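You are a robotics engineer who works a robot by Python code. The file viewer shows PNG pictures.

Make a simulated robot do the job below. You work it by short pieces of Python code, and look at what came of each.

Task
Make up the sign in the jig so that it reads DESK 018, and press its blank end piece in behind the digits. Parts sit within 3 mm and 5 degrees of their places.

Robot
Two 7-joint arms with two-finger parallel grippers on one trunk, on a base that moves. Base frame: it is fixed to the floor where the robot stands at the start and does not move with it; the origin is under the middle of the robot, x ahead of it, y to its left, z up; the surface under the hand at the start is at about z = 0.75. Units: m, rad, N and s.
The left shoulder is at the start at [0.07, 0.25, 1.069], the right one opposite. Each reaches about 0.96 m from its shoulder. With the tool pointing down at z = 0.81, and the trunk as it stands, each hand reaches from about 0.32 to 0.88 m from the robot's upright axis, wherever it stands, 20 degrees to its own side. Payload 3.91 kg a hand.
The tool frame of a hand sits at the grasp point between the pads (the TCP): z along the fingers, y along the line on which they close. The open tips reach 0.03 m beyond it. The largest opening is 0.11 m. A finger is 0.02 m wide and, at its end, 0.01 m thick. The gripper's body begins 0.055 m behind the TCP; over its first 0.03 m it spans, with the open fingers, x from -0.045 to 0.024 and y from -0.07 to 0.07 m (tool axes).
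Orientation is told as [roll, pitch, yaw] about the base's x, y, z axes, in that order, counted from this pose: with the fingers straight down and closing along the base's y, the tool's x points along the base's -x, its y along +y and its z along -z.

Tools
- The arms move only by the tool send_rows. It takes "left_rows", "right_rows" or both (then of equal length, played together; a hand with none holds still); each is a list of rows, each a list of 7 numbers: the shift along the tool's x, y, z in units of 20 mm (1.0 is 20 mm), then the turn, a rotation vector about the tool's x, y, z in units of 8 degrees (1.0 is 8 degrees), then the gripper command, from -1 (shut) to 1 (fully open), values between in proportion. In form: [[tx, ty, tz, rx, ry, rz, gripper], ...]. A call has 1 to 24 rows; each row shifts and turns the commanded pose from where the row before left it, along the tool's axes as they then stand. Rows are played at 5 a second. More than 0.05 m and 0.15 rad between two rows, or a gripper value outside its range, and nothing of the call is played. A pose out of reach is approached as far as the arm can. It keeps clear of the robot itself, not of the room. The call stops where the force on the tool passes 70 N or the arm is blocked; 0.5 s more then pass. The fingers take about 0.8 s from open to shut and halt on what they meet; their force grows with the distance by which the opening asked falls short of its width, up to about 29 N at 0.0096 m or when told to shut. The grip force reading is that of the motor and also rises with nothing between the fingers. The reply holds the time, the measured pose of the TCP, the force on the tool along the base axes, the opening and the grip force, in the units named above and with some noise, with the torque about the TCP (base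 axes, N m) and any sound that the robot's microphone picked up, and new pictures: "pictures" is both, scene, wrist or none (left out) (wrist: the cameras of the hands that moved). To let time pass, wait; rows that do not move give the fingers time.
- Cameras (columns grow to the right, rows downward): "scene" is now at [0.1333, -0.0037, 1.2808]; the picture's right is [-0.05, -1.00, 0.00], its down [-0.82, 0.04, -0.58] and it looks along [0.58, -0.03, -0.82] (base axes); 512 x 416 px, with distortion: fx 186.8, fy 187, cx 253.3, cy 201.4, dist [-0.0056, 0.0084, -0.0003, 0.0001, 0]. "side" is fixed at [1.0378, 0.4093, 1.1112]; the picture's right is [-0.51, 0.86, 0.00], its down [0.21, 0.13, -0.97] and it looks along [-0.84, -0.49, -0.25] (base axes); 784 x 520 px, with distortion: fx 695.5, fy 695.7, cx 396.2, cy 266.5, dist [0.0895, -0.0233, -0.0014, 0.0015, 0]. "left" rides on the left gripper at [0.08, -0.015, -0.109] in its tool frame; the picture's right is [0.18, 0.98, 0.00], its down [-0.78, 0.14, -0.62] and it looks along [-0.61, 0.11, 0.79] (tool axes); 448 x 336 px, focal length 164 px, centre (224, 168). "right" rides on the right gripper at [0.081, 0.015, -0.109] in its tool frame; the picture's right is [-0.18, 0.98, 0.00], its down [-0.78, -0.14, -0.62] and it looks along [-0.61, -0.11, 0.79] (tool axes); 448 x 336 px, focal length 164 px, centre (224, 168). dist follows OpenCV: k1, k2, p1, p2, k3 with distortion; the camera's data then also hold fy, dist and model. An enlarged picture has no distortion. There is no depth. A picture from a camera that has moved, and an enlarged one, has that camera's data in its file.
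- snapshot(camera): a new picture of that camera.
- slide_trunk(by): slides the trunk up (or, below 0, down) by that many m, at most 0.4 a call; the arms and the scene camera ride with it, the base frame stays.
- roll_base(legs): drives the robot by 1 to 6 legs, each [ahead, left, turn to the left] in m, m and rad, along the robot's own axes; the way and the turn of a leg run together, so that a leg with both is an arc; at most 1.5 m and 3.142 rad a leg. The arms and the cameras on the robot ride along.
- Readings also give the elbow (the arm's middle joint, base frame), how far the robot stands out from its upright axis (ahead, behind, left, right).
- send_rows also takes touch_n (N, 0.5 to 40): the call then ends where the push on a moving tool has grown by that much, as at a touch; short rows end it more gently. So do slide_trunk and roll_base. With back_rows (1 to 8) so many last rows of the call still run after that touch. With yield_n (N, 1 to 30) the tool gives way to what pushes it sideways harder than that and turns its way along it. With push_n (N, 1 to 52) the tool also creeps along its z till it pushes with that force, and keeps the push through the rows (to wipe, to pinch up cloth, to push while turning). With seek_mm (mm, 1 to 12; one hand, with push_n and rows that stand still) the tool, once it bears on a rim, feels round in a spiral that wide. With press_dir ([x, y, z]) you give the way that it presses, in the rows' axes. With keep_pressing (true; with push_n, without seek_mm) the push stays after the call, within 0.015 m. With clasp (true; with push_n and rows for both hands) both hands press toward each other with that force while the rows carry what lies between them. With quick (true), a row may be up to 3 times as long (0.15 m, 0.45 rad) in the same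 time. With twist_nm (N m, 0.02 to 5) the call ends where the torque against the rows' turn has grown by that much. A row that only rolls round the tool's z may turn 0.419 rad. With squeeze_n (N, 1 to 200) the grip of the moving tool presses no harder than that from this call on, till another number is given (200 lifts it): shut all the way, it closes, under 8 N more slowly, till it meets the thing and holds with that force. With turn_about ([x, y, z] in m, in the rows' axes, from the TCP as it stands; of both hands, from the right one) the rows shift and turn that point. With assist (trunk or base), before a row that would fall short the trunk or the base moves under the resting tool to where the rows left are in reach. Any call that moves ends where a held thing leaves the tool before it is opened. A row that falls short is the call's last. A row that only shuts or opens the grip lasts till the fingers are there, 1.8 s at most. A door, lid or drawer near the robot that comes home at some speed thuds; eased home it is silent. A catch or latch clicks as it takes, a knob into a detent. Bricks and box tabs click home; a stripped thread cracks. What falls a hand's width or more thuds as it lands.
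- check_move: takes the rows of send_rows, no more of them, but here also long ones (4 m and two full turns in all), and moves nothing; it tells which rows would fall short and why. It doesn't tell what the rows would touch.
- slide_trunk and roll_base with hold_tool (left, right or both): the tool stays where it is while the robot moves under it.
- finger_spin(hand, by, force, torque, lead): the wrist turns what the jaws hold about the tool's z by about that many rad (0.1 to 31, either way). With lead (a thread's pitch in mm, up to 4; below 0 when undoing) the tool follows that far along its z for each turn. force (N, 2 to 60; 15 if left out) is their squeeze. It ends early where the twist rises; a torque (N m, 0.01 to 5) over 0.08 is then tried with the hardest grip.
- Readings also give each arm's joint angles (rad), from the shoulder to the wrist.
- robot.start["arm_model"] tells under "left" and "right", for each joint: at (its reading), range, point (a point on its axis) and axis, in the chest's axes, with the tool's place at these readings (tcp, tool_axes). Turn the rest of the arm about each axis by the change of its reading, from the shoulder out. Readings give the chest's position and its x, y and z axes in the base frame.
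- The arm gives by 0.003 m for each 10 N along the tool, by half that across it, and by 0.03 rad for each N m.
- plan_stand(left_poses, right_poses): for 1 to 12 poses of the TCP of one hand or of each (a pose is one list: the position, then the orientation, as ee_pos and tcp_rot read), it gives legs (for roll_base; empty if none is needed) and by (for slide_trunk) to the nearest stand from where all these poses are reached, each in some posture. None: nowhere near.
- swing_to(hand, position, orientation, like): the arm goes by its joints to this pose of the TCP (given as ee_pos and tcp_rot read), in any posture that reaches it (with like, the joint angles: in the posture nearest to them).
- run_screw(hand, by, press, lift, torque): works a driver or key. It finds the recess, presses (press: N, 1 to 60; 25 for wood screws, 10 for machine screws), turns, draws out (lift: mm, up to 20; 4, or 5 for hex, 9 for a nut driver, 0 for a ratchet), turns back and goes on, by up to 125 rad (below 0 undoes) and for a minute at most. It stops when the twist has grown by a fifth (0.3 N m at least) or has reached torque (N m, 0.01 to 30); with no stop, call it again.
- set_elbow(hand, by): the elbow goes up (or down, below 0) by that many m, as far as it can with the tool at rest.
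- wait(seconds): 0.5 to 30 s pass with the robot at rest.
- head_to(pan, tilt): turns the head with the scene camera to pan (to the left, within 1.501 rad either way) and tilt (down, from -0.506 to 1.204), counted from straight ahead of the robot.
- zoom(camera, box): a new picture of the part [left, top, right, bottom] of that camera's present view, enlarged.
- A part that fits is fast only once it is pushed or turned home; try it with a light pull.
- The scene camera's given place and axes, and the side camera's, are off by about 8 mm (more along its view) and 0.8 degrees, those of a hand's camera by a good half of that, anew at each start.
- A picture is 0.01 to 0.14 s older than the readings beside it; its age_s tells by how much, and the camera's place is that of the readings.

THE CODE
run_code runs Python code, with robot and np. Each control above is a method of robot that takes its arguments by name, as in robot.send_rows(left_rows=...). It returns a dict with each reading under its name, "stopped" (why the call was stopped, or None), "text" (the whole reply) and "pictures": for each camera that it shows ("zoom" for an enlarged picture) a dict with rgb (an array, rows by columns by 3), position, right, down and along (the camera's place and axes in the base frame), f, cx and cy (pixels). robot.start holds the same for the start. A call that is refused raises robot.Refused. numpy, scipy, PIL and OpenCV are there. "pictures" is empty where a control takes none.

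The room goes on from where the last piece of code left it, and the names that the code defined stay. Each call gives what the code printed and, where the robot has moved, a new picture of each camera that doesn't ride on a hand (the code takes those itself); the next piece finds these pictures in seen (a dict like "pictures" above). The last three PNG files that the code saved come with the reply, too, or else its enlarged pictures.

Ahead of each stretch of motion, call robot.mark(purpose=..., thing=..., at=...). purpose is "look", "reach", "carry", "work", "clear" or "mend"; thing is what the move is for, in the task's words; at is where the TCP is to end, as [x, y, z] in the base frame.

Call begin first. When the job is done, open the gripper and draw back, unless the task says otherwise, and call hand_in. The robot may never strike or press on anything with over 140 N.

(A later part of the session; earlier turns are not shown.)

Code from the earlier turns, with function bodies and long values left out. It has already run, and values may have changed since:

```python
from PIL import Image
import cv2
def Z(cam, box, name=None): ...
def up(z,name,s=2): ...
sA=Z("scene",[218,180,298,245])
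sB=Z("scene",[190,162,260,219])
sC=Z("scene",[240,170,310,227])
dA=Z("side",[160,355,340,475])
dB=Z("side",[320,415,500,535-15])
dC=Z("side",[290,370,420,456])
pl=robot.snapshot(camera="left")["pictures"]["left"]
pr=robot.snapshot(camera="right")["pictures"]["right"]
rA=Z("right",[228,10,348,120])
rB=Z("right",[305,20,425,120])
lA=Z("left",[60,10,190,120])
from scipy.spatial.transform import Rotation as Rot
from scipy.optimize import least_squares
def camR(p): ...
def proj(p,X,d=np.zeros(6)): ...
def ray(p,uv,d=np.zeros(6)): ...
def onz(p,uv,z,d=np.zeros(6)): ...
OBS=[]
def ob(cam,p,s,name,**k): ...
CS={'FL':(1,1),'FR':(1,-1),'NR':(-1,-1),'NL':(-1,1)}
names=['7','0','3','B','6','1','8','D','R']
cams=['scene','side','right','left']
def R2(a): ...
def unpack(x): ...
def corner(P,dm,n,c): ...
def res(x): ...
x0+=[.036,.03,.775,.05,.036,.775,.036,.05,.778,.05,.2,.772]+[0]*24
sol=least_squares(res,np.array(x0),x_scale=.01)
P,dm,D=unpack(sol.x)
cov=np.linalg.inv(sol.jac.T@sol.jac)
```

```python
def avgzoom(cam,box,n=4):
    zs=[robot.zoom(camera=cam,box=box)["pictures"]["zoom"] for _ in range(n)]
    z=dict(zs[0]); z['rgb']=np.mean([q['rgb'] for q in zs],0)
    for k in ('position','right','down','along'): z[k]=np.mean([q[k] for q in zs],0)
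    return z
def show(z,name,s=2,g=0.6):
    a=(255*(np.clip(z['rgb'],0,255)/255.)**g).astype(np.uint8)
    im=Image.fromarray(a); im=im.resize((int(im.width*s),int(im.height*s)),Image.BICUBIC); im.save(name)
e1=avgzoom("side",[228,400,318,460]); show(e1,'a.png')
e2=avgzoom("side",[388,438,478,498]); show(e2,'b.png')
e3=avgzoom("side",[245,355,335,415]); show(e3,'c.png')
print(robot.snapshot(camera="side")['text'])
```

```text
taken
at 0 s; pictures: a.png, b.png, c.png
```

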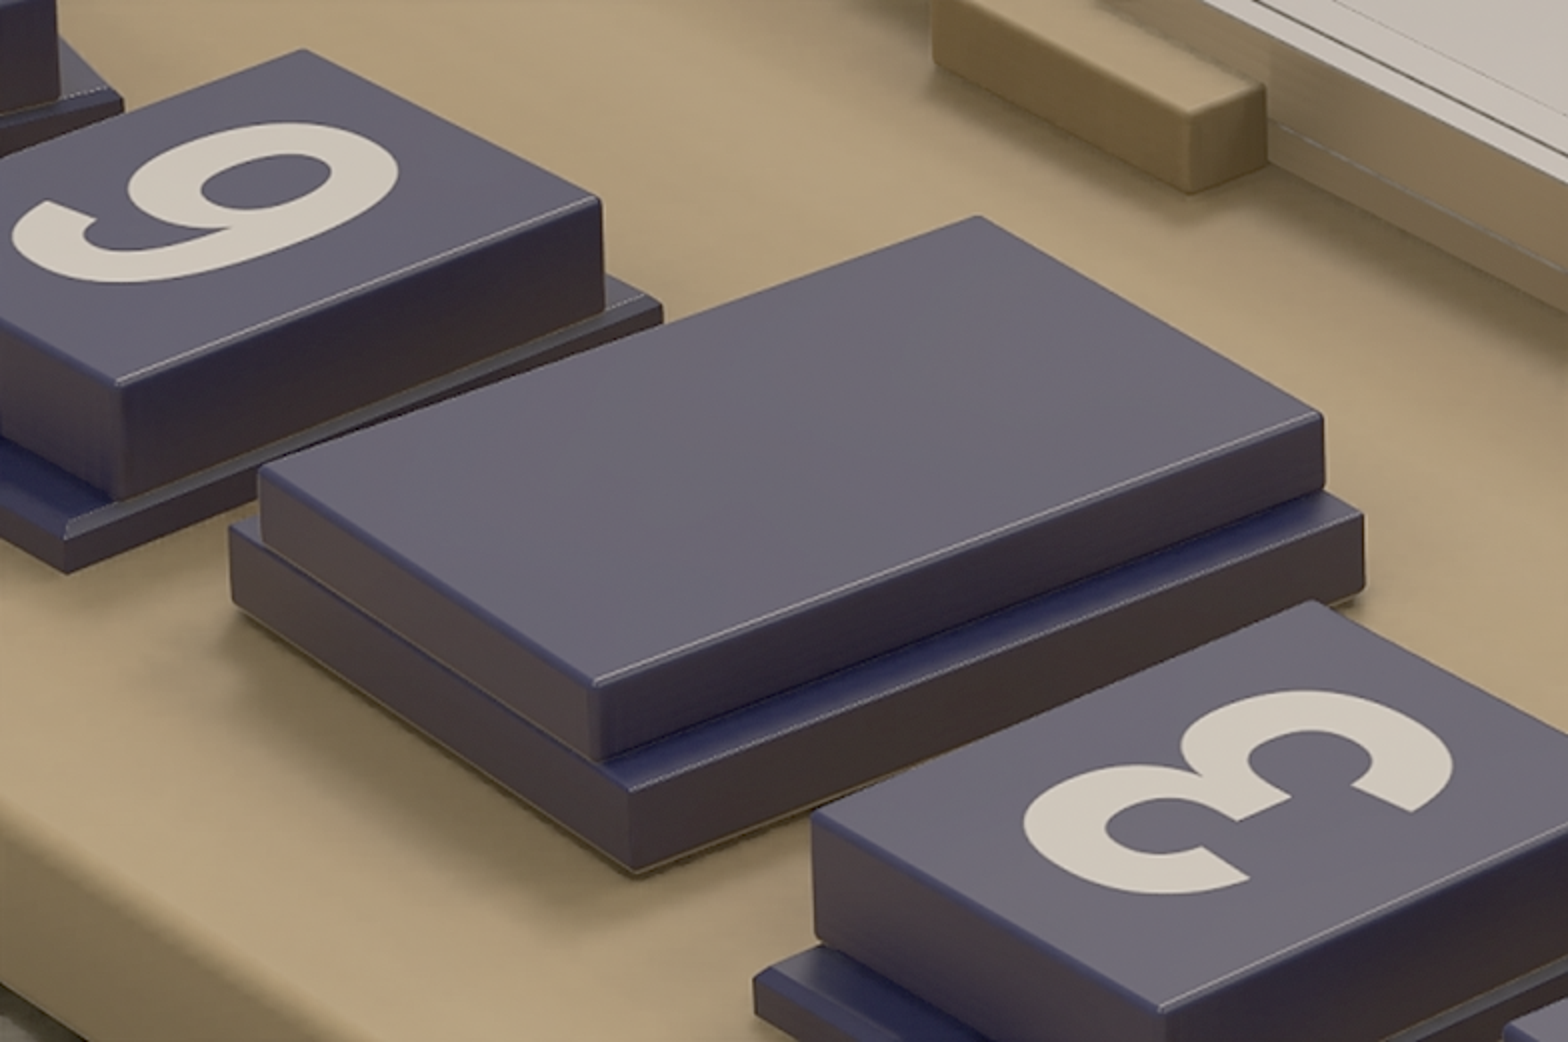

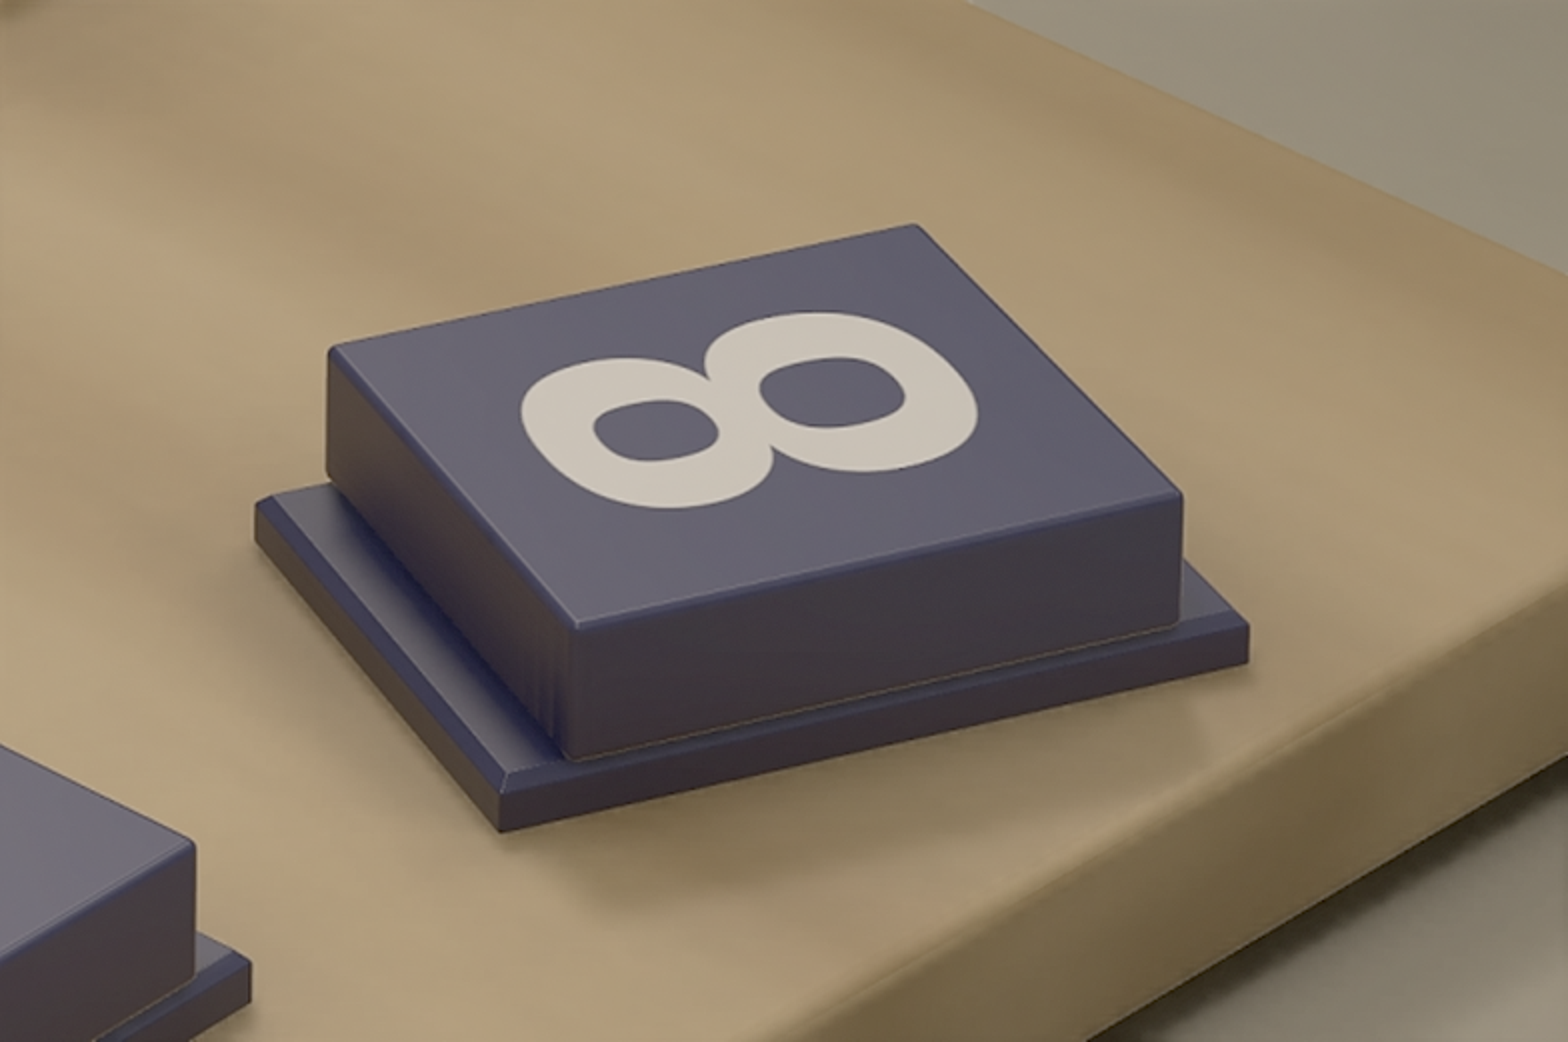

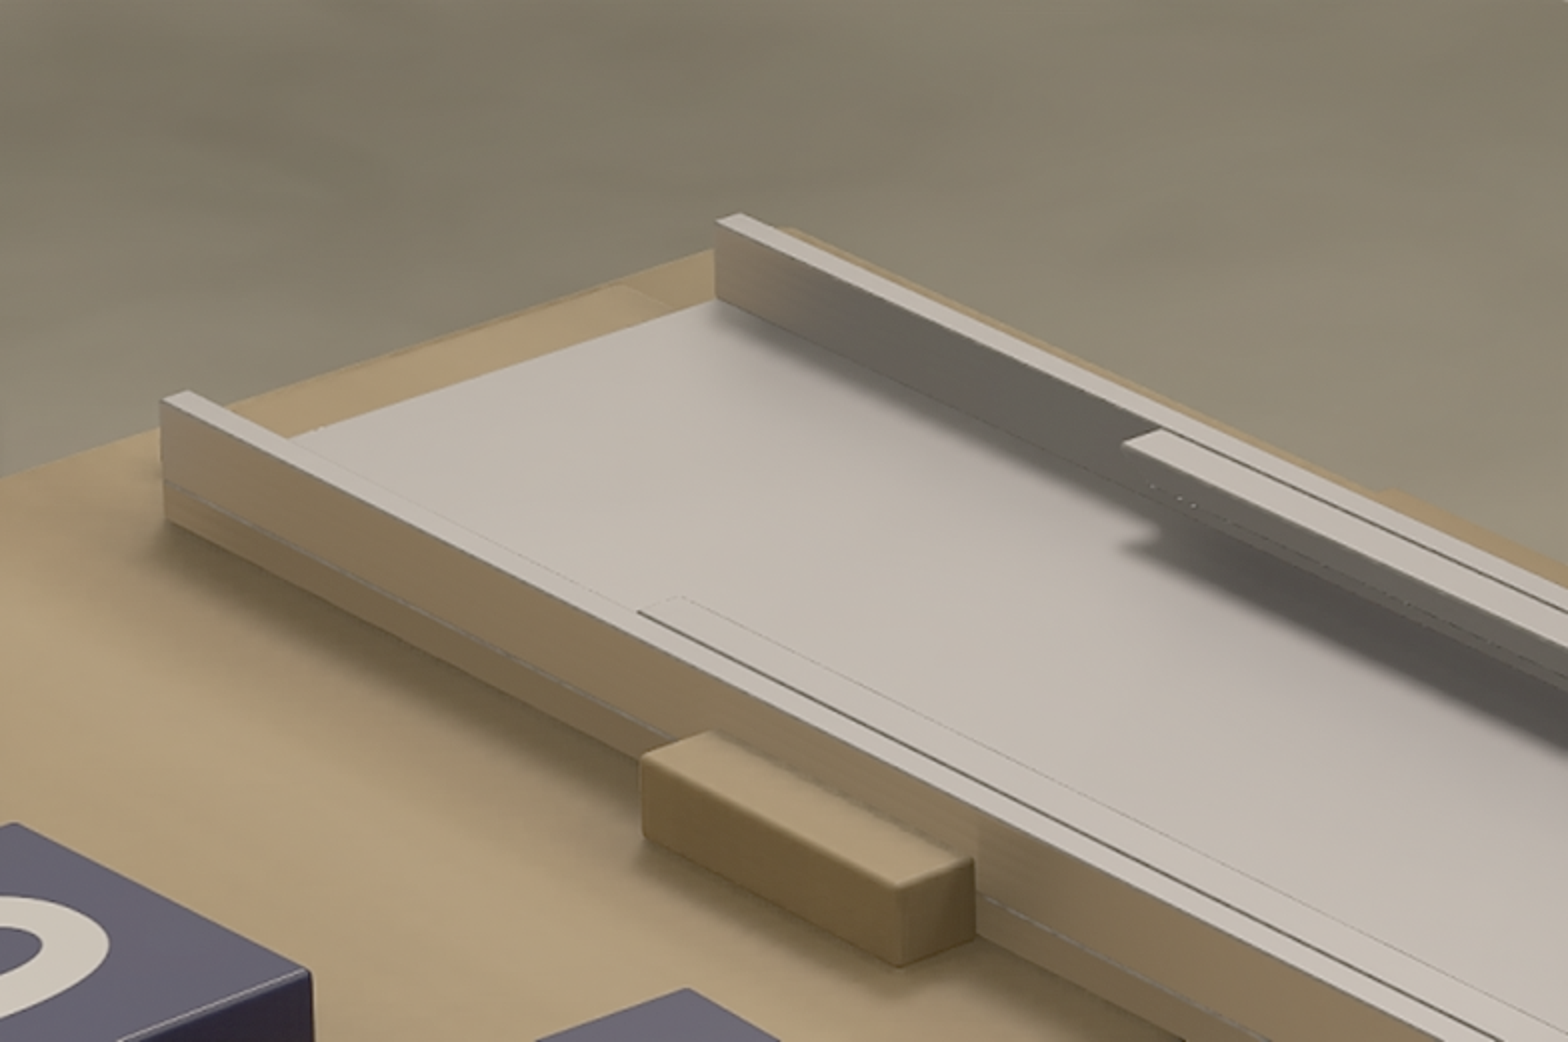

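```python
for i in range(3):
    r=robot.snapshot(camera="right"); p=r['pictures']['right']; print(p['position'].tolist(),p['along'].tolist(), list(r.keys()))
d=D['side']
def vert(p,uvtop,uvbot,ztop):
    X=onz(p,np.array(uvtop)/2,ztop,d); 
    s=least_squares(lambda h: proj(p,X-[0,0,h[0]],d)[0]-np.array(uvbot)/2,[0.005]); return s.x[0]
def loc(n,X): return R2(-P[n][2])@(X[:2]-P[n][:2])*1000
print('rail h',vert(e3,(160,400),(165,517),.7765),'wall',vert(e3,(160,400),(163,481),.7765),vert(e3,(715,220),(717,298),.7765))
for uv in [(160,400),(188,390),(715,220),(741,212),(1122,443),(1163,429),(637,611),(682,596)]: print(loc('R',onz(e3,np.array(uv)/2,.7765,d)))
print('body',vert(e2,(577,629),(575,761),.7784),'fl',vert(e2,(500,793),(501,832),.769))
for uv in [(255,541),(501,832),(1249,662)]: print(loc('8',onz(e2,np.array(uv)/2,.7662,d)))
for uv in [(917,223),(328,348),(577,629),(1183,493)]: print(loc('8',onz(e2,np.array(uv)/2,.7784,d)))
print('blank',vert(e1,(597,687),(598,765),.7784),vert(e1,(634,792),(636,876),.7724))
for uv in [(229,527),(634,792),(1364,514)]: print(loc('B',onz(e1,np.array(uv)/2,.7725,d)))
for uv in [(977,214),(258,467),(597,687),(1324,413)]: print(loc('B',onz(e1,np.array(uv)/2,.7784,d)))
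print('lip',vert(dC,(962,749),(962,774),.7765),'desk over',vert(dC,(574,503),(575,557),.7814))
```

```text
[0.3859, -0.1692, 1.1524] [0.6055, -0.1123, -0.788] ['stopped', 'text', 'taken', 'pictures']
[0.3859, -0.1692, 1.1524] [0.6055, -0.1123, -0.788] ['stopped', 'text', 'taken', 'pictures']
[0.3859, -0.1692, 1.1524] [0.6055, -0.1123, -0.788] ['stopped', 'text', 'taken', 'pictures']
rail h 0.0087168947852535 wall 0.0060286673205231685 0.0060083861425675985
[ 24.6083 -99.3263]
[ 22.2152 -99.475 ]
[-22.6867 -99.5617]
[-24.9434 -99.5061]
[-18.7049 -47.1957]
[-22.2483 -47.1658]
[ 21.9395 -47.2193]
[ 18.3401 -47.1389]
body 0.007558684937292595 fl 0.0022431352136857976
[ 20.7109 -18.279 ]
[20.6651 13.147 ]
[-23.0427  13.3192]
[-17.6958 -15.7113]
[ 17.698  -15.6809]
[17.6041 15.42  ]
[-17.6178  15.3626]
blank 0.0048416864610858696 0.005233038311369722
[ 24.5548 -23.1565]
[24.5877 20.4198]
[-25.9804  20.6383]
[-25.1475 -18.103 ]
[ 25.2195 -18.3076]
[25.3208 18.1575]
[-25.0864  18.0946]
lip 0.0023003960643199805 desk over 0.0051729729987049005
at 0 s; pictures: none, as the robot has not moved
```

```python
from scipy.ndimage import map_coordinates, gaussian_filter
M={}
for n in names: M[n+'x'],M[n+'y'],M[n+'a']=P[n]
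M['0a']+=np.pi/2*0
M.update(zb=.7677,tv=.0355,tu=.0311,H=.0107,fv=.0437,fu=.0311,fh=.0023,bL=.0505,bv=.0362,bH=.0107,bfv=.0443,bfL=.0505,bfh=.0055,
         RL=.199,RW=.0495,Ri=.0447,ft=.0027,RH=.0088,li=.037,ly=-.0472,lt=.0023,du=.0508,dv=.036,dH=.0137,tx=0.,ty=0.)
for c in cams:
    for i in range(6): M[c+str(i)]=D[c][i]
def cd(M,c): return np.array([M[c+str(i)] for i in range(6)])
ON={n:0 for n in names}   # 0 on board, 1 in rail, None = absent
def boxes(M,ON):
    B={}
    for n in '703618':
        if ON[n] is None: continue
        z=M['zb']+(M['ft'] if ON[n] else 0); k=n+('r' if ON[n] else '')
        a,b,c,e=M['tv']/2,M['tu']/2,M['fv']/2,M['fu']/2
        if k=='0': a,b,c,e=b,a,e,c
        B[n+'top']=(k,(-a,-b,z+M['fh']+.0008),(a,b,z+M['H'])); B[n+'fl']=(k,(-c,-e,z),(c,e,z+M['fh']))
    z=M['zb']
    if ON['B'] is not None:
        k='Br' if ON['B'] else 'B'; zz=z+((M['ft']+M['Brz']) if ON['B'] else 0)
        B['Btop']=(k,(-M['bL']/2,-M['bv']/2,zz+M['bfh']),(M['bL']/2,M['bv']/2,zz+M['bH']))
        B['Bfl']=(k,(-M['bfL']/2,-M['bfv']/2,zz),(M['bfL']/2,M['bfv']/2,zz+M['bfh']))
    B['Dtop']=('D',(-M['dv']/2,-M['du']/2,z+M['ft']),(M['dv']/2,M['du']/2,z+M['dH']))
    L=M['RL']/2
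    B['Rfl']=('R',(-M['RW']/2,-L,z),(M['RW']/2,L,z+M['ft']))
    B['RwF']=('R',(M['Ri']/2,-L,z+M['ft']),(M['RW']/2,L,z+M['RH']))
    B['RwN']=('R',(-M['RW']/2,-L,z+M['ft']),(-M['Ri']/2,L,z+M['RH']))
    B['RlF']=('R',(M['li']/2,M['ly'],z+M['RH']-M['lt']),(M['Ri']/2,L,z+M['RH']))
    B['RlN']=('R',(-M['Ri']/2,M['ly'],z+M['RH']-M['lt']),(-M['li']/2,L,z+M['RH']))
    return B
def Rz(a): return np.array([[np.cos(a),-np.sin(a),0],[np.sin(a),np.cos(a),0],[0,0,1]])
def bpts(M,b,F):
    k,lo,hi=b; L=np.array(lo)+F*(np.array(hi)-np.array(lo))
    return L@Rz(M[k+'a']).T+[M[k+'x'],M[k+'y'],0]
def hit(C,X,R,o,lo,hi):
    c=(C-o)@R; x=(X-o)@R; dd=c-x; dd[np.abs(dd)<1e-12]=1e-12
    t1=(np.array(lo)-x)/dd; t2=(np.array(hi)-x)/dd
    tn=np.minimum(t1,t2).max(1); tf=np.maximum(t1,t2).min(1)
    return (tf>np.maximum(tn,0))&(tn<1)
def toolR(rpy): return Rot.from_euler('xyz',rpy).as_matrix()@np.diag([-1.,1,-1])
def samples(M,V,step=.0015):
    B=boxes(M,V['ON']); d=cd(M,V['cam']); p=V['p']; C=ray(p,(0,0),d)[0]; out=[]
    for bn,b in B.items():
        size=np.array(b[2])-np.array(b[1])
        for ax in range(3):
            o=[i for i in range(3) if i!=ax]; n=max(1,int((size[ax]-.002)/step))
            t=(.001+(np.arange(n)+.5)/n*(size[ax]-.002))/size[ax]
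            for s0 in (0,1):
                for s1 in (0,1):
                    F=np.zeros((n,3)); F[:,ax]=t; F[:,o[0]]=s0; F[:,o[1]]=s1
                    X=bpts(M,b,F); vis=np.ones(n,bool)
                    for b2 in B.values():
                        k=b2[0]; vis&=~hit(C,X,Rz(M[k+'a']),np.array([M[k+'x'],M[k+'y'],0]),np.array(b2[1])+2e-5,np.array(b2[2])-2e-5)
                    for (R,oo,lo,hi) in V.get('occ',[]): vis&=~hit(C,X,R,oo,lo,hi)
                    # silhouette?
                    k=b[0]; cl=(C-[M[k+'x'],M[k+'y'],0])@Rz(M[k+'a'])
                    fr=[(cl[i]>b[2][i]) if s else (cl[i]<b[1][i]) for i,s in zip(o,(s0,s1))]
                    sil=fr[0]!=fr[1]
                    vis&=((X-C)@p['along'])>.02
                    F2=F.copy(); F2[:,ax]+=.01
                    uv=proj(p,X,d); tg=proj(p,bpts(M,b,F2),d)-uv; tg/=np.linalg.norm(tg,axis=1)[:,None]
                    h,w=p['rgb'].shape[:2]; vis&=(uv[:,0]>8)&(uv[:,0]<w-8)&(uv[:,1]>8)&(uv[:,1]<h-8)
                    for i in np.where(vis)[0]: out.append((bn,(ax,s0,s1),F[i],uv[i],np.array([-tg[i,1],tg[i,0]]),sil))
    return out
def measure(M,V,w=4,thr=7):
    S=samples(M,V,V.get('step',.0015)); p=V['p']
    if 'sm' not in V: V['sm']=gaussian_filter(p['rgb'].astype(float),(.7,.7,0))
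    im=V['sm']; ts=np.arange(-w-1,w+1.01,.25); ms=[]
    for bn,e,F,uv,nr,sil in S:
        if not sil and not (bn[0]=='R' and e[0]!=2 and e[2]==1): continue
        tg=np.array([nr[1],-nr[0]])
        Q=uv+ts[:,None,None]*nr+np.array([-1.5,0,1.5])[None,:,None]*tg
        pr=np.stack([map_coordinates(im[...,c],[Q[...,1]-.5,Q[...,0]-.5],order=1,mode='nearest').mean(1) for c in range(3)],1)
        g=np.linalg.norm(pr[4:]-pr[:-4],axis=1); tt=ts[2:-2]; i=g.argmax()
        if g[i]<thr or i<2 or i>len(g)-3: continue
        a=i
        while a>0 and g[a-1]>.6*g[i]: a-=1
        b=i
        while b<len(g)-1 and g[b+1]>.6*g[i]: b+=1
        ww=g[a:b+1]-.6*g[i]; t=(ww*tt[a:b+1]).sum()/ww.sum()
        ms.append((bn,F,uv+t*nr,nr,e))
    G={}
    for bn in set(m[0] for m in ms):
        mm=[m for m in ms if m[0]==bn]; G[bn]=tuple(np.array([m[j] for m in mm]) for j in (1,2,3,4))
    V['G']=G
def vd(M,V):
    d=cd(M,V['cam'])
    if V.get('slack'): d=d+np.array([M[V['slack']+'s%d'%i] for i in range(6)])
    return d
def vres(M,V):
    B=boxes(M,V['ON']); d=vd(M,V)
    if not V['G']: return np.zeros(0)
    X=np.vstack([bpts(M,B[bn],g[0]) for bn,g in V['G'].items()]); q=np.vstack([g[1] for g in V['G'].values()]); nr=np.vstack([g[2] for g in V['G'].values()])
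    return ((proj(V['p'],X,d)-q)*nr).sum(1)
PRI={}
for c in cams:
    s=1 if c in('scene','side') else .55
    for i,sg in enumerate([.005,.005,.008,.009,.009,.009]): PRI[c+str(i)]=(0,sg*s)
def fit(M,VS,keys,sig=1.5):
    M0=dict(M)
    def f(x):
        m=dict(M); m.update(zip(keys,x)); r=np.concatenate([vres(m,V) for V in VS])
        r=np.sign(r)*np.sqrt(np.log1p((r/.6)**2))*.6/sig
        return np.r_[r,[(m[k]-PRI[k][0])/PRI[k][1] if k in PRI else (m[k]-M0[k])/.02 for k in keys]]
    s=least_squares(f,[M[k] for k in keys],x_scale=.001,max_nfev=15); M.update(zip(keys,s.x))
    return dict(zip(keys,np.sqrt(np.diag(np.linalg.inv(s.jac.T@s.jac)))))
def overlay(M,V,name,s=2,g=.7):
    a=(255*(np.clip(V['p']['rgb'],0,255)/255.)**g).astype(np.uint8); a=cv2.resize(a,None,fx=s,fy=s,interpolation=cv2.INTER_CUBIC)
    for bn,e,F,uv,nr,sil in samples(M,V,.001): cv2.circle(a,(int(uv[0]*s),int(uv[1]*s)),1,(0,255,0) if sil else (255,60,60),-1)
    Image.fromarray(a).save(name)
VS=[dict(cam=c,p=p,ON=dict(ON)) for c,p in [('scene',sA),('scene',sB),('scene',sC),('side',dA),('side',dB),('side',dC),('side',e1),('side',e2),('side',e3),('right',rA),('right',rB),('left',lA)]]
keys=[k for k in M if k not in('tx','ty','lt')]
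import time; t0=time.time()
for w in (4,2.5):
    for V in VS: measure(M,V,w)
    sd=fit(M,VS,keys); print(time.time()-t0,[ (len(vres(M,V)),round(float(np.median(np.abs(vres(M,V)))),2)) for V in VS])
def pm(keys,sd=None): print(', '.join('%s %.2f%s'%(k,np.degrees(M[k]) if k[-1]=='a' else M[k]*1000,'' if sd is None else '(%.2f)'%(np.degrees(sd[k]) if k[-1]=='a' else sd[k]*1000)) for k in keys))
pm(keys,sd)
overlay(M,VS[0],'a.png'); overlay(M,VS[3],'b.png')
```

```text
9.629682779312134 [(1595, 0.3), (1044, 0.21), (1049, 0.34), (1159, 0.21), (666, 0.23), (1006, 0.32), (390, 0.24), (139, 0.23), (684, 0.36), (1736, 0.35), (1239, 0.37), (1205, 0.34)]
18.399920225143433 [(1621, 0.28), (1133, 0.26), (1338, 0.37), (1318, 0.22), (675, 0.21), (962, 0.28), (364, 0.24), (139, 0.28), (641, 0.28), (1856, 0.33), (1228, 0.34), (1246, 0.35)]
7x 566.80(2.25), 7y 117.02(1.77), 7a -12.14(0.23), 0x 542.69(2.19), 0y 66.52(1.71), 0a -16.80(0.22), 3x 539.88(2.19), 3y 17.66(1.73), 3a -14.24(0.21), Bx 518.80(2.16), By -31.27(1.79), Ba -17.22(0.17), 6x 512.94(2.18), 6y -81.63(1.91), 6a -13.14(0.21), 1x 502.71(2.19), 1y -133.86(2.08), 1a -26.46(0.25), 8x 501.88(2.12), 8y 140.78(1.79), 8a -36.97(0.19), Dx 453.15(2.07), Dy 39.27(1.70), Da -15.17(0.20), Rx 434.00(2.08), Ry -31.57(1.78), Ra -15.18(0.15), zb 770.10(3.25), tv 35.35(0.23), tu 31.18(0.21), H 10.76(0.08), fv 43.39(0.28), fu 31.33(0.21), fh 2.39(0.05), bL 49.84(0.36), bv 35.21(0.27), bH 11.12(0.10), bfv 42.99(0.29), bfL 50.14(0.34), bfh 5.70(0.12), RL 197.69(1.26), RW 49.28(0.32), Ri 44.79(0.29), ft 2.66(0.03), RH 8.81(0.06), li 37.11(0.24), ly -46.72(0.36), du 50.67(0.34), dv 36.22(0.25), dH 13.65(0.11), scene0 2.77(2.09), scene1 4.13(2.22), scene2 -10.31(3.09), scene3 0.33(1.51), scene4 -6.42(2.00), scene5 -13.29(2.09), side0 -0.72(2.45),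 side1 -2.35(2.69), side2 13.43(4.63), side3 9.85(0.45), side4 10.13(2.49), side5 -5.88(0.73), right0 -0.47(2.24), right1 3.92(1.88), right2 7.63(2.50), right3 -5.91(2.03), right4 4.05(1.94), right5 11.97(2.15), left0 3.12(2.15), left1 -0.66(1.94), left2 -1.83(2.53), left3 -3.60(2.65), left4 4.38(2.43), left5 2.86(2.31)
at 0 s; pictures: a.png, b.png
```

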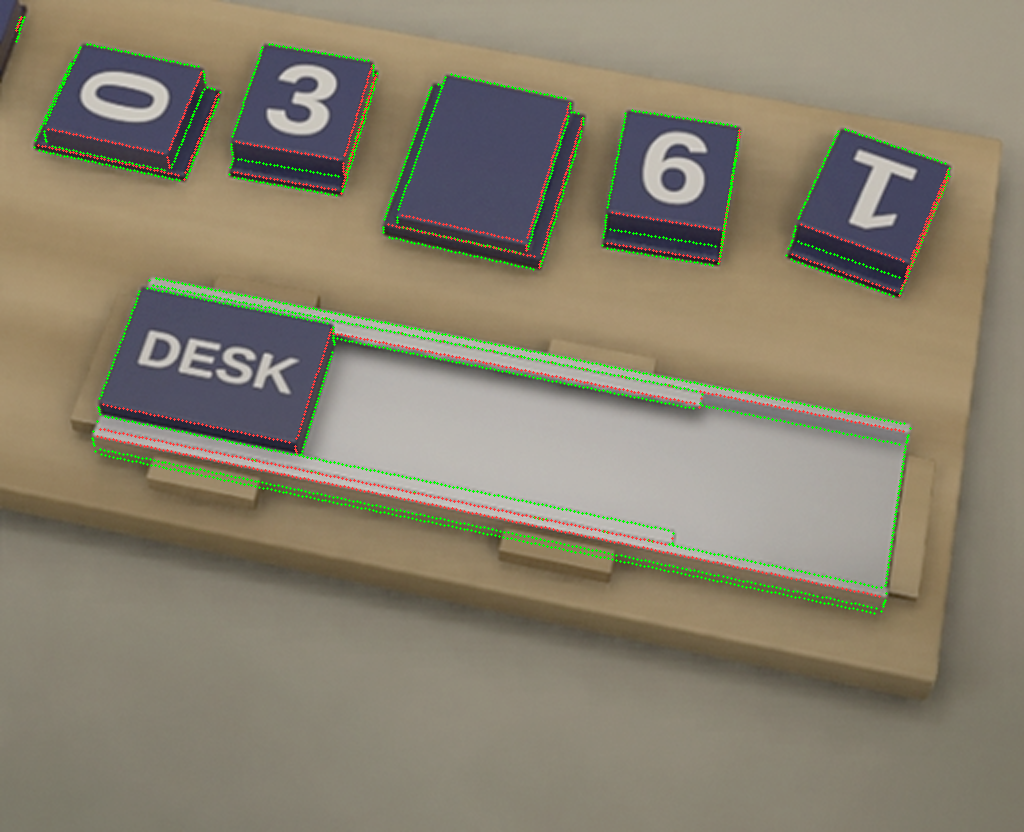

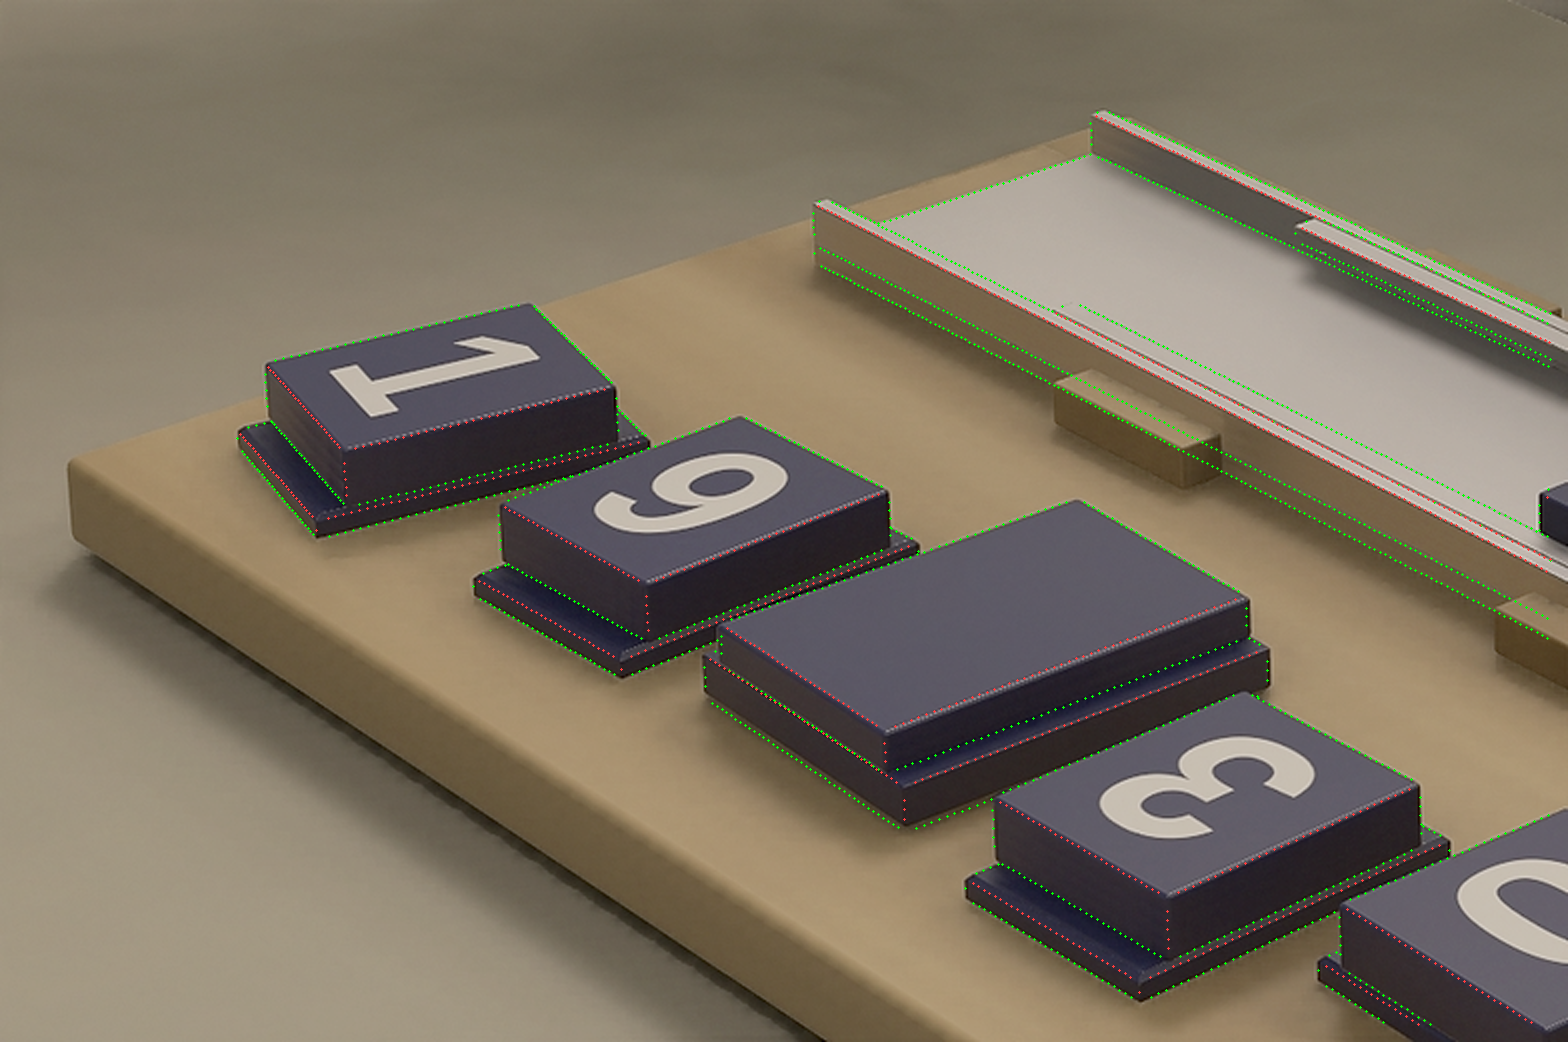

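```python
f1=avgzoom("side",[125,100,255,190],2); show(f1,'a.png',1.5)
ST=dict(robot.start)
def pose(h='right'): return np.array(ST[h+'_ee_pos']),toolR(ST[h+'_tcp_rot'])
def yawR(deg): return toolR([0,0,np.radians(deg)])
def g_of(w): return float(np.clip(w/.11*2-1,-1,1))
def mkrows(p0,R0,poses):
    rows=[]
    for p,R,g in poses:
        rows.append(list(R0.T@(np.array(p)-p0)/.02)+list(Rot.from_matrix(R0.T@R).as_rotvec()/np.radians(8))+[g]); p0,R0=np.array(p),R
    return [[float(v) for v in r] for r in rows]
def railpt(x,y,z): return np.r_[np.array([M['Rx'],M['Ry']])+R2(M['Ra'])@[x,y],z]
p0,R0=pose()
seq=[([.5427,.0665,.807],yawR(-16.8),0),(railpt(0,-.07,.83),yawR(74.8),0),(railpt(0,-.07,.81),yawR(74.8),0),(railpt(0,.033,.81),yawR(74.8),0),([.5027,-.134,.807],yawR(63.5),0),
     ([.46,-.12,.84],yawR(-20),0),(railpt(0,-.07,.81),yawR(-105.2),0),(railpt(0,0,.81),yawR(-105.2),0),([.502,.141,.84],yawR(-127),0),([.502,.141,.807],yawR(-127),0),(railpt(0,-.07,.81),yawR(-105.2),0),([.519,-.031,.807],yawR(-17),0)]
print(robot.check_move(right_rows=mkrows(p0,R0,seq))['text'])
# rectified glyphs
def rect(p,n,d,s=12):
    g=(np.arange(44*s)+.5)/s/1000-.022; X,Y=np.meshgrid(-g,-g,indexing='ij')
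    W=np.c_[X.ravel(),Y.ravel(),np.zeros(X.size)]@Rz(M[n+'a']).T+[M[n+'x'],M[n+'y'],M['zb']+M['H']]
    uv=proj(p,W,d); return np.stack([map_coordinates(p['rgb'][...,c].astype(float),[uv[:,1]-.5,uv[:,0]-.5],order=1).reshape(X.shape) for c in range(3)],2).astype(np.uint8)
e4=avgzoom("side",[295,435,425,520],2)
Image.fromarray(np.hstack([rect(e4,'0',cd(M,'side')),rect(e2,'8',cd(M,'side')),rect(dA,'1',cd(M,'side'))])).save('b.png')
```

```text
every row is in reach
at 0 s; pictures: scene, side, a.png, b.png
```

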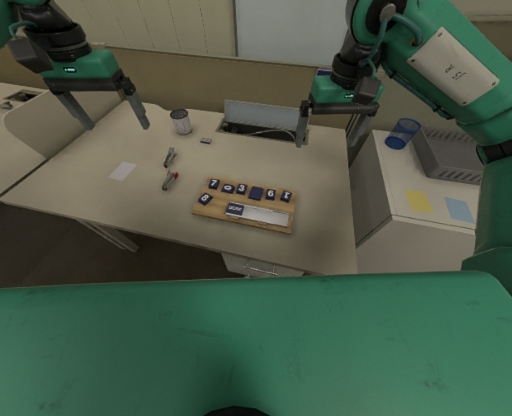

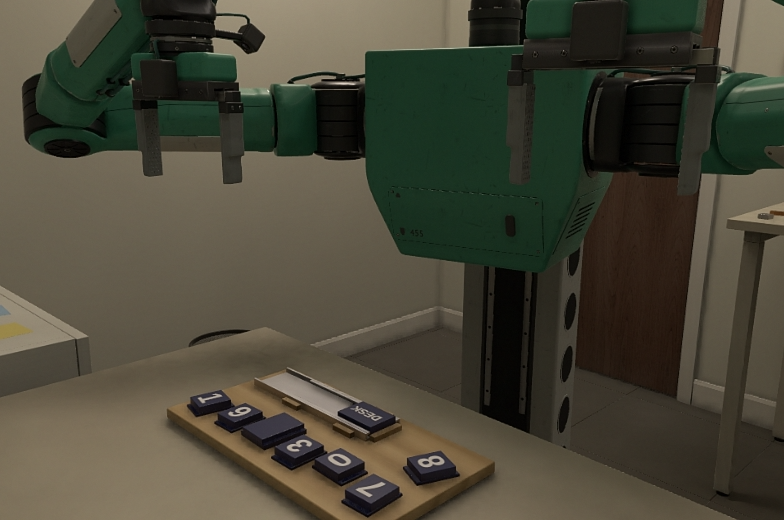

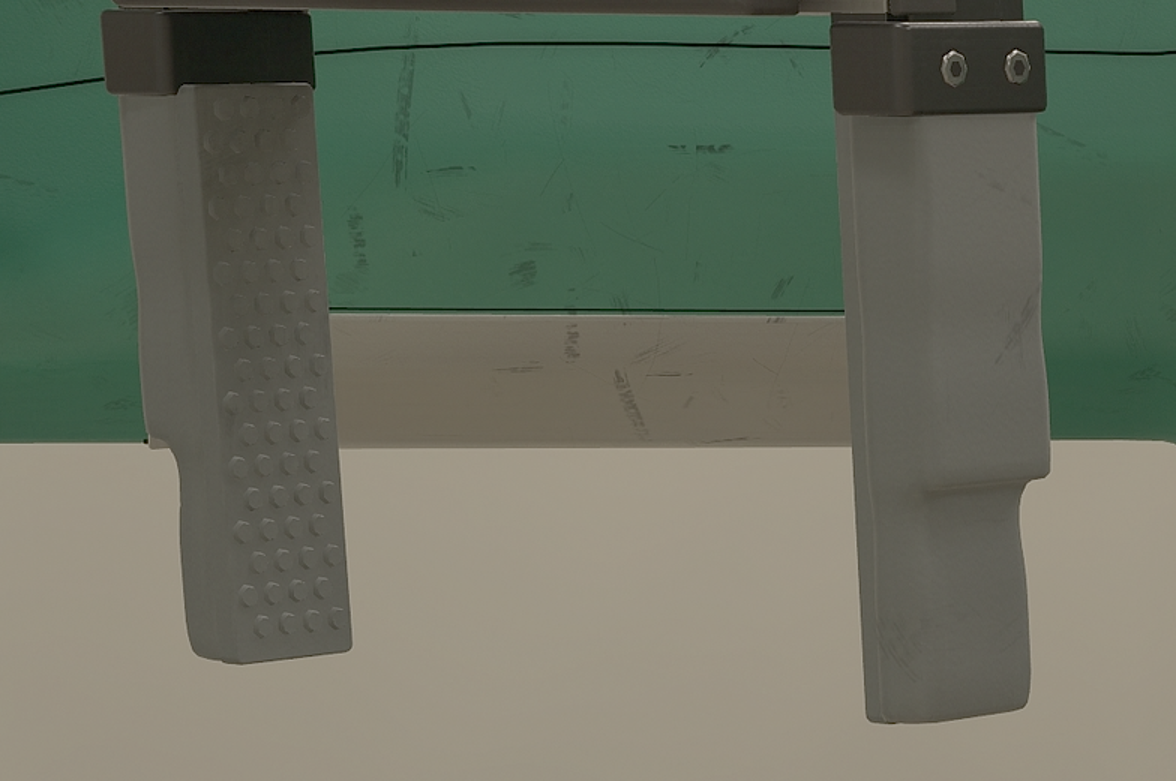

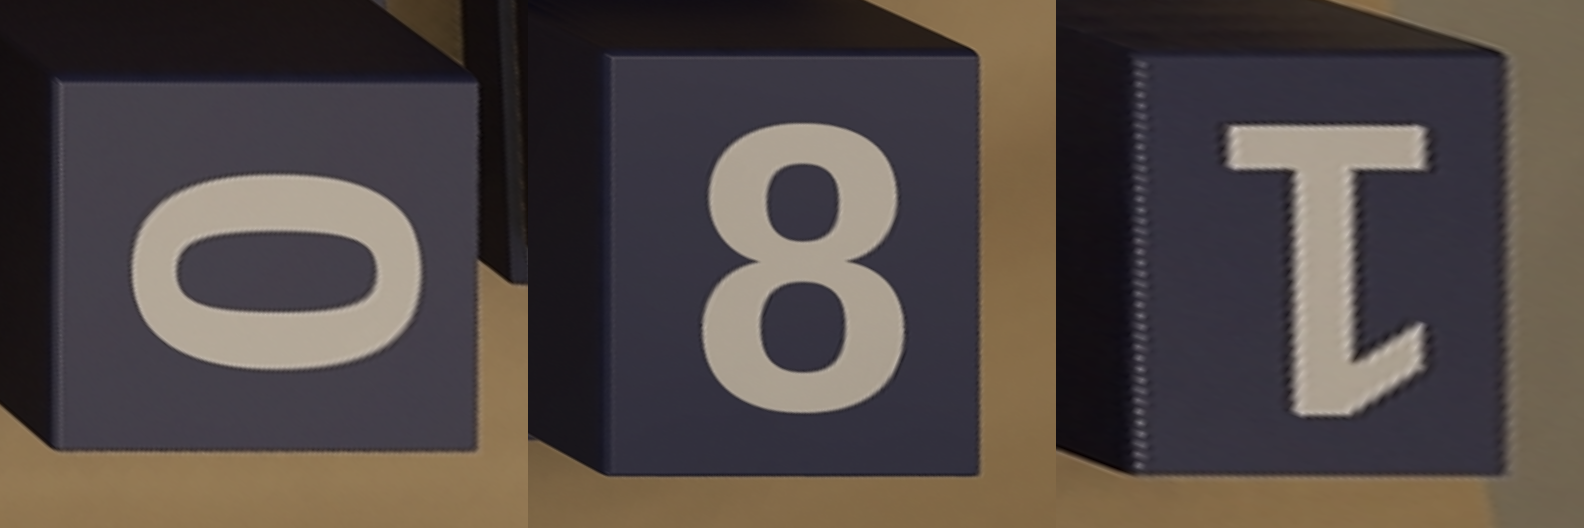

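```python
CMD=dict(p=np.array(ST['right_ee_pos']),R=toolR(ST['right_tcp_rot']),g=1.)
def yaw_of(R): return np.degrees(np.arctan2(-R[0,1],R[1,1]))
def rep(r):
    print('t',r['time_s'],'stop',r['stopped'],'pos',r['right_ee_pos'],'rot',np.degrees(r['right_tcp_rot']).round(2),'F',r['right_force'],'T',r['right_torque'],'w',r['right_grip_width'],'gf',r['right_grasp_force'])
    print('   cmd',CMD['p'],'err mm',((np.array(r['right_ee_pos'])-CMD['p'])*1000).round(2),'q',r['right_joint angles'],'chest',r['chest position'])
    for l in r['text'].split('\n'):
        if not l.startswith(('time_s','left_','right_','trunk','robot x','stands','chest','head')): print('   >',l)
def send(poses,**k):
    global ST
    rows=mkrows(CMD['p'],CMD['R'],poses); r=robot.send_rows(right_rows=rows,**k); ST=r
    CMD.update(p=np.array(poses[-1][0],float),R=poses[-1][1],g=poses[-1][2]); rep(r)
    if r['stopped']: CMD['p'],CMD['R']=pose()
    return r
def bez(pts,s):
    pts=[np.array(p,float) for p in pts]
    while len(pts)>1: pts=[a+(b-a)*s for a,b in zip(pts,pts[1:])]
    return pts[0]
def ease(t,a=.25):
    t=np.clip(t,0,1); v=1/(1-a)
    return v*t*t/(2*a) if t<a else (1-v*(1-t)**2/(2*a) if t>1-a else v*(t-a/2))
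def path(ctrl,yaw,n,g=None,turn=(0,1),gspan=(0,.6),a=.25,tilt=(0,0)):
    y0=yaw_of(CMD['R']); t0=Rot.from_matrix(CMD['R']@yawR(y0).T).as_rotvec(); t1=np.radians([tilt[0],tilt[1],0]); g=CMD['g'] if g is None else g; out=[]
    for i in range(1,n+1):
        t=i/n; s=ease(t); q=ease((t-turn[0])/(turn[1]-turn[0]),a); gg=np.clip((t-gspan[0])/(gspan[1]-gspan[0]),0,1)
        out.append((bez([CMD['p']]+list(ctrl),s),Rot.from_rotvec(t0*(1-q)+t1*q).as_matrix()@yawR(y0+(yaw-y0)*q),float(CMD['g']+(g-CMD['g'])*gg)))
    return out
tgt=np.array([M['0x'],M['0y'],.836])
robot.mark(purpose="reach",thing="digit tile 0",at=[float(tgt[0]),float(tgt[1]),.807])
ps=path([tgt+[0,0,.07],tgt],np.degrees(M['0a']),16,g_of(.0395))
print(max(np.linalg.norm(r[:3])*.02 for r in mkrows(CMD['p'],CMD['R'],ps)))
r=send(ps,pictures="wrist"); w=r['pictures']['right']; show(w,'a.png',2,.8)
```

```text
0.04011476892501565
t 4.1 stop None pos [0.5425, 0.0657, 0.8365] rot [ -0.06   0.23 -16.62] F [0.7, 0.0, 0.3] T [0.03, 0.02, -0.01] w 0.0394 gf 0.0
   cmd [0.5427 0.0665 0.836 ] err mm [-0.19 -0.82  0.5 ] q [1.51, 0.173, -1.597, 1.599, -1.634, 1.536, -1.424] chest [0.0039, 0.0007, 1.0672]
   > right joints allow a turn about the tool's z of: [4.363, -1.571]
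at 4 s; pictures: scene, side, a.png
```

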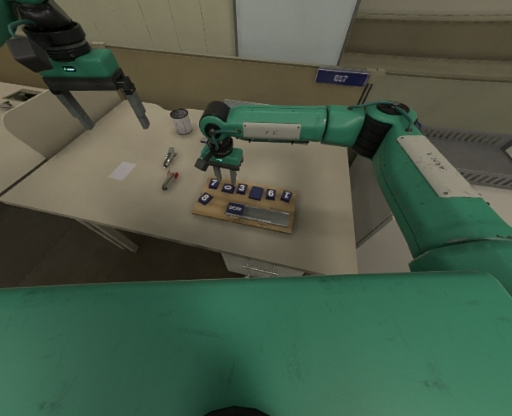

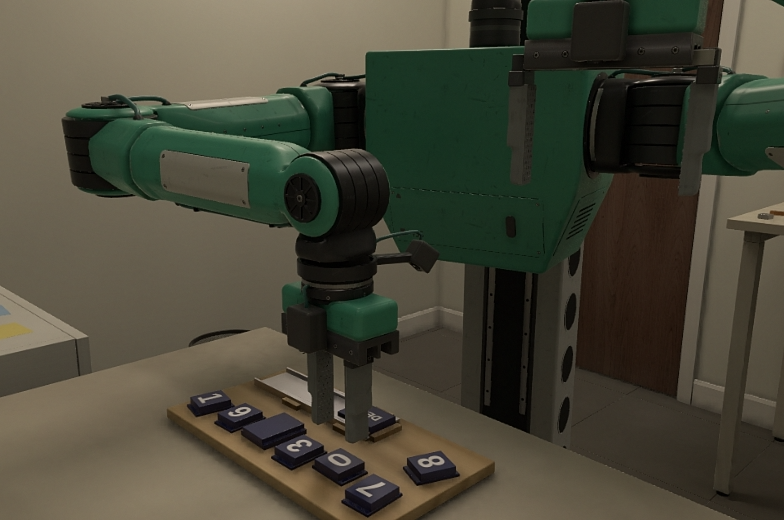

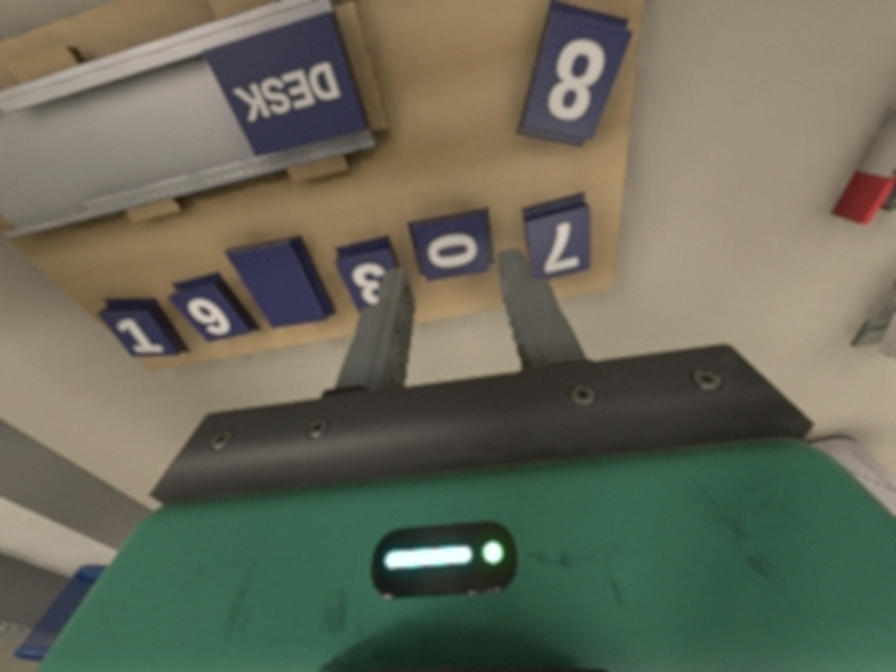

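```python
def occ_now():
    p,R=pose(); w=ST['right_grip_width']/2
    return [(R,p,(-.014,w-.003,-.06),(.014,w+.02,.033)),(R,p,(-.014,-w-.02,-.06),(.014,-w+.003,.033)),(R,p,(-.05,-.075,-.13),(.03,.075,-.05))]
S1=dict(ST); occ1=occ_now()
h1=avgzoom("right",[160,80,300,185],2); h2=avgzoom("right",[40,90,200,210],2); h3=avgzoom("right",[0,0,200,150],2); h4=avgzoom("right",[190,0,350,120],2)
g1=avgzoom("side",[270,400,400,486],2); c1=avgzoom("scene",[188,150,273,219],2)
show(h1,'a.png',3); show(g1,'b.png',2); show(c1,'c.png',3)
print(h1['position'],h1['along'],w['position'],c1['position'],c1['along'])
p,R=pose(); print(R.T@(h1['position']-p), R.T@camR(h1))
p,R=np.array(robot.start['right_ee_pos']),toolR(robot.start['right_tcp_rot']); print(R.T@(rA['position']-p), R.T@camR(rA))
```

```text
[0.47   0.1026 0.9457] [ 0.5463 -0.2775 -0.7903] [0.47   0.1026 0.9457] [ 0.1338 -0.0024  1.2797] [ 0.5753 -0.031  -0.8173]
[ 0.0805  0.0145 -0.1089] [[-0.1777 -0.7754 -0.606 ]
 [ 0.9841 -0.1404 -0.1089]
 [-0.0006 -0.6157  0.788 ]]
[ 0.0805  0.0142 -0.1092] [[-0.1796 -0.7748 -0.6061]
 [ 0.9837 -0.1397 -0.1129]
 [ 0.0028 -0.6166  0.7873]]
at 4 s; pictures: a.png, b.png, c.png
```

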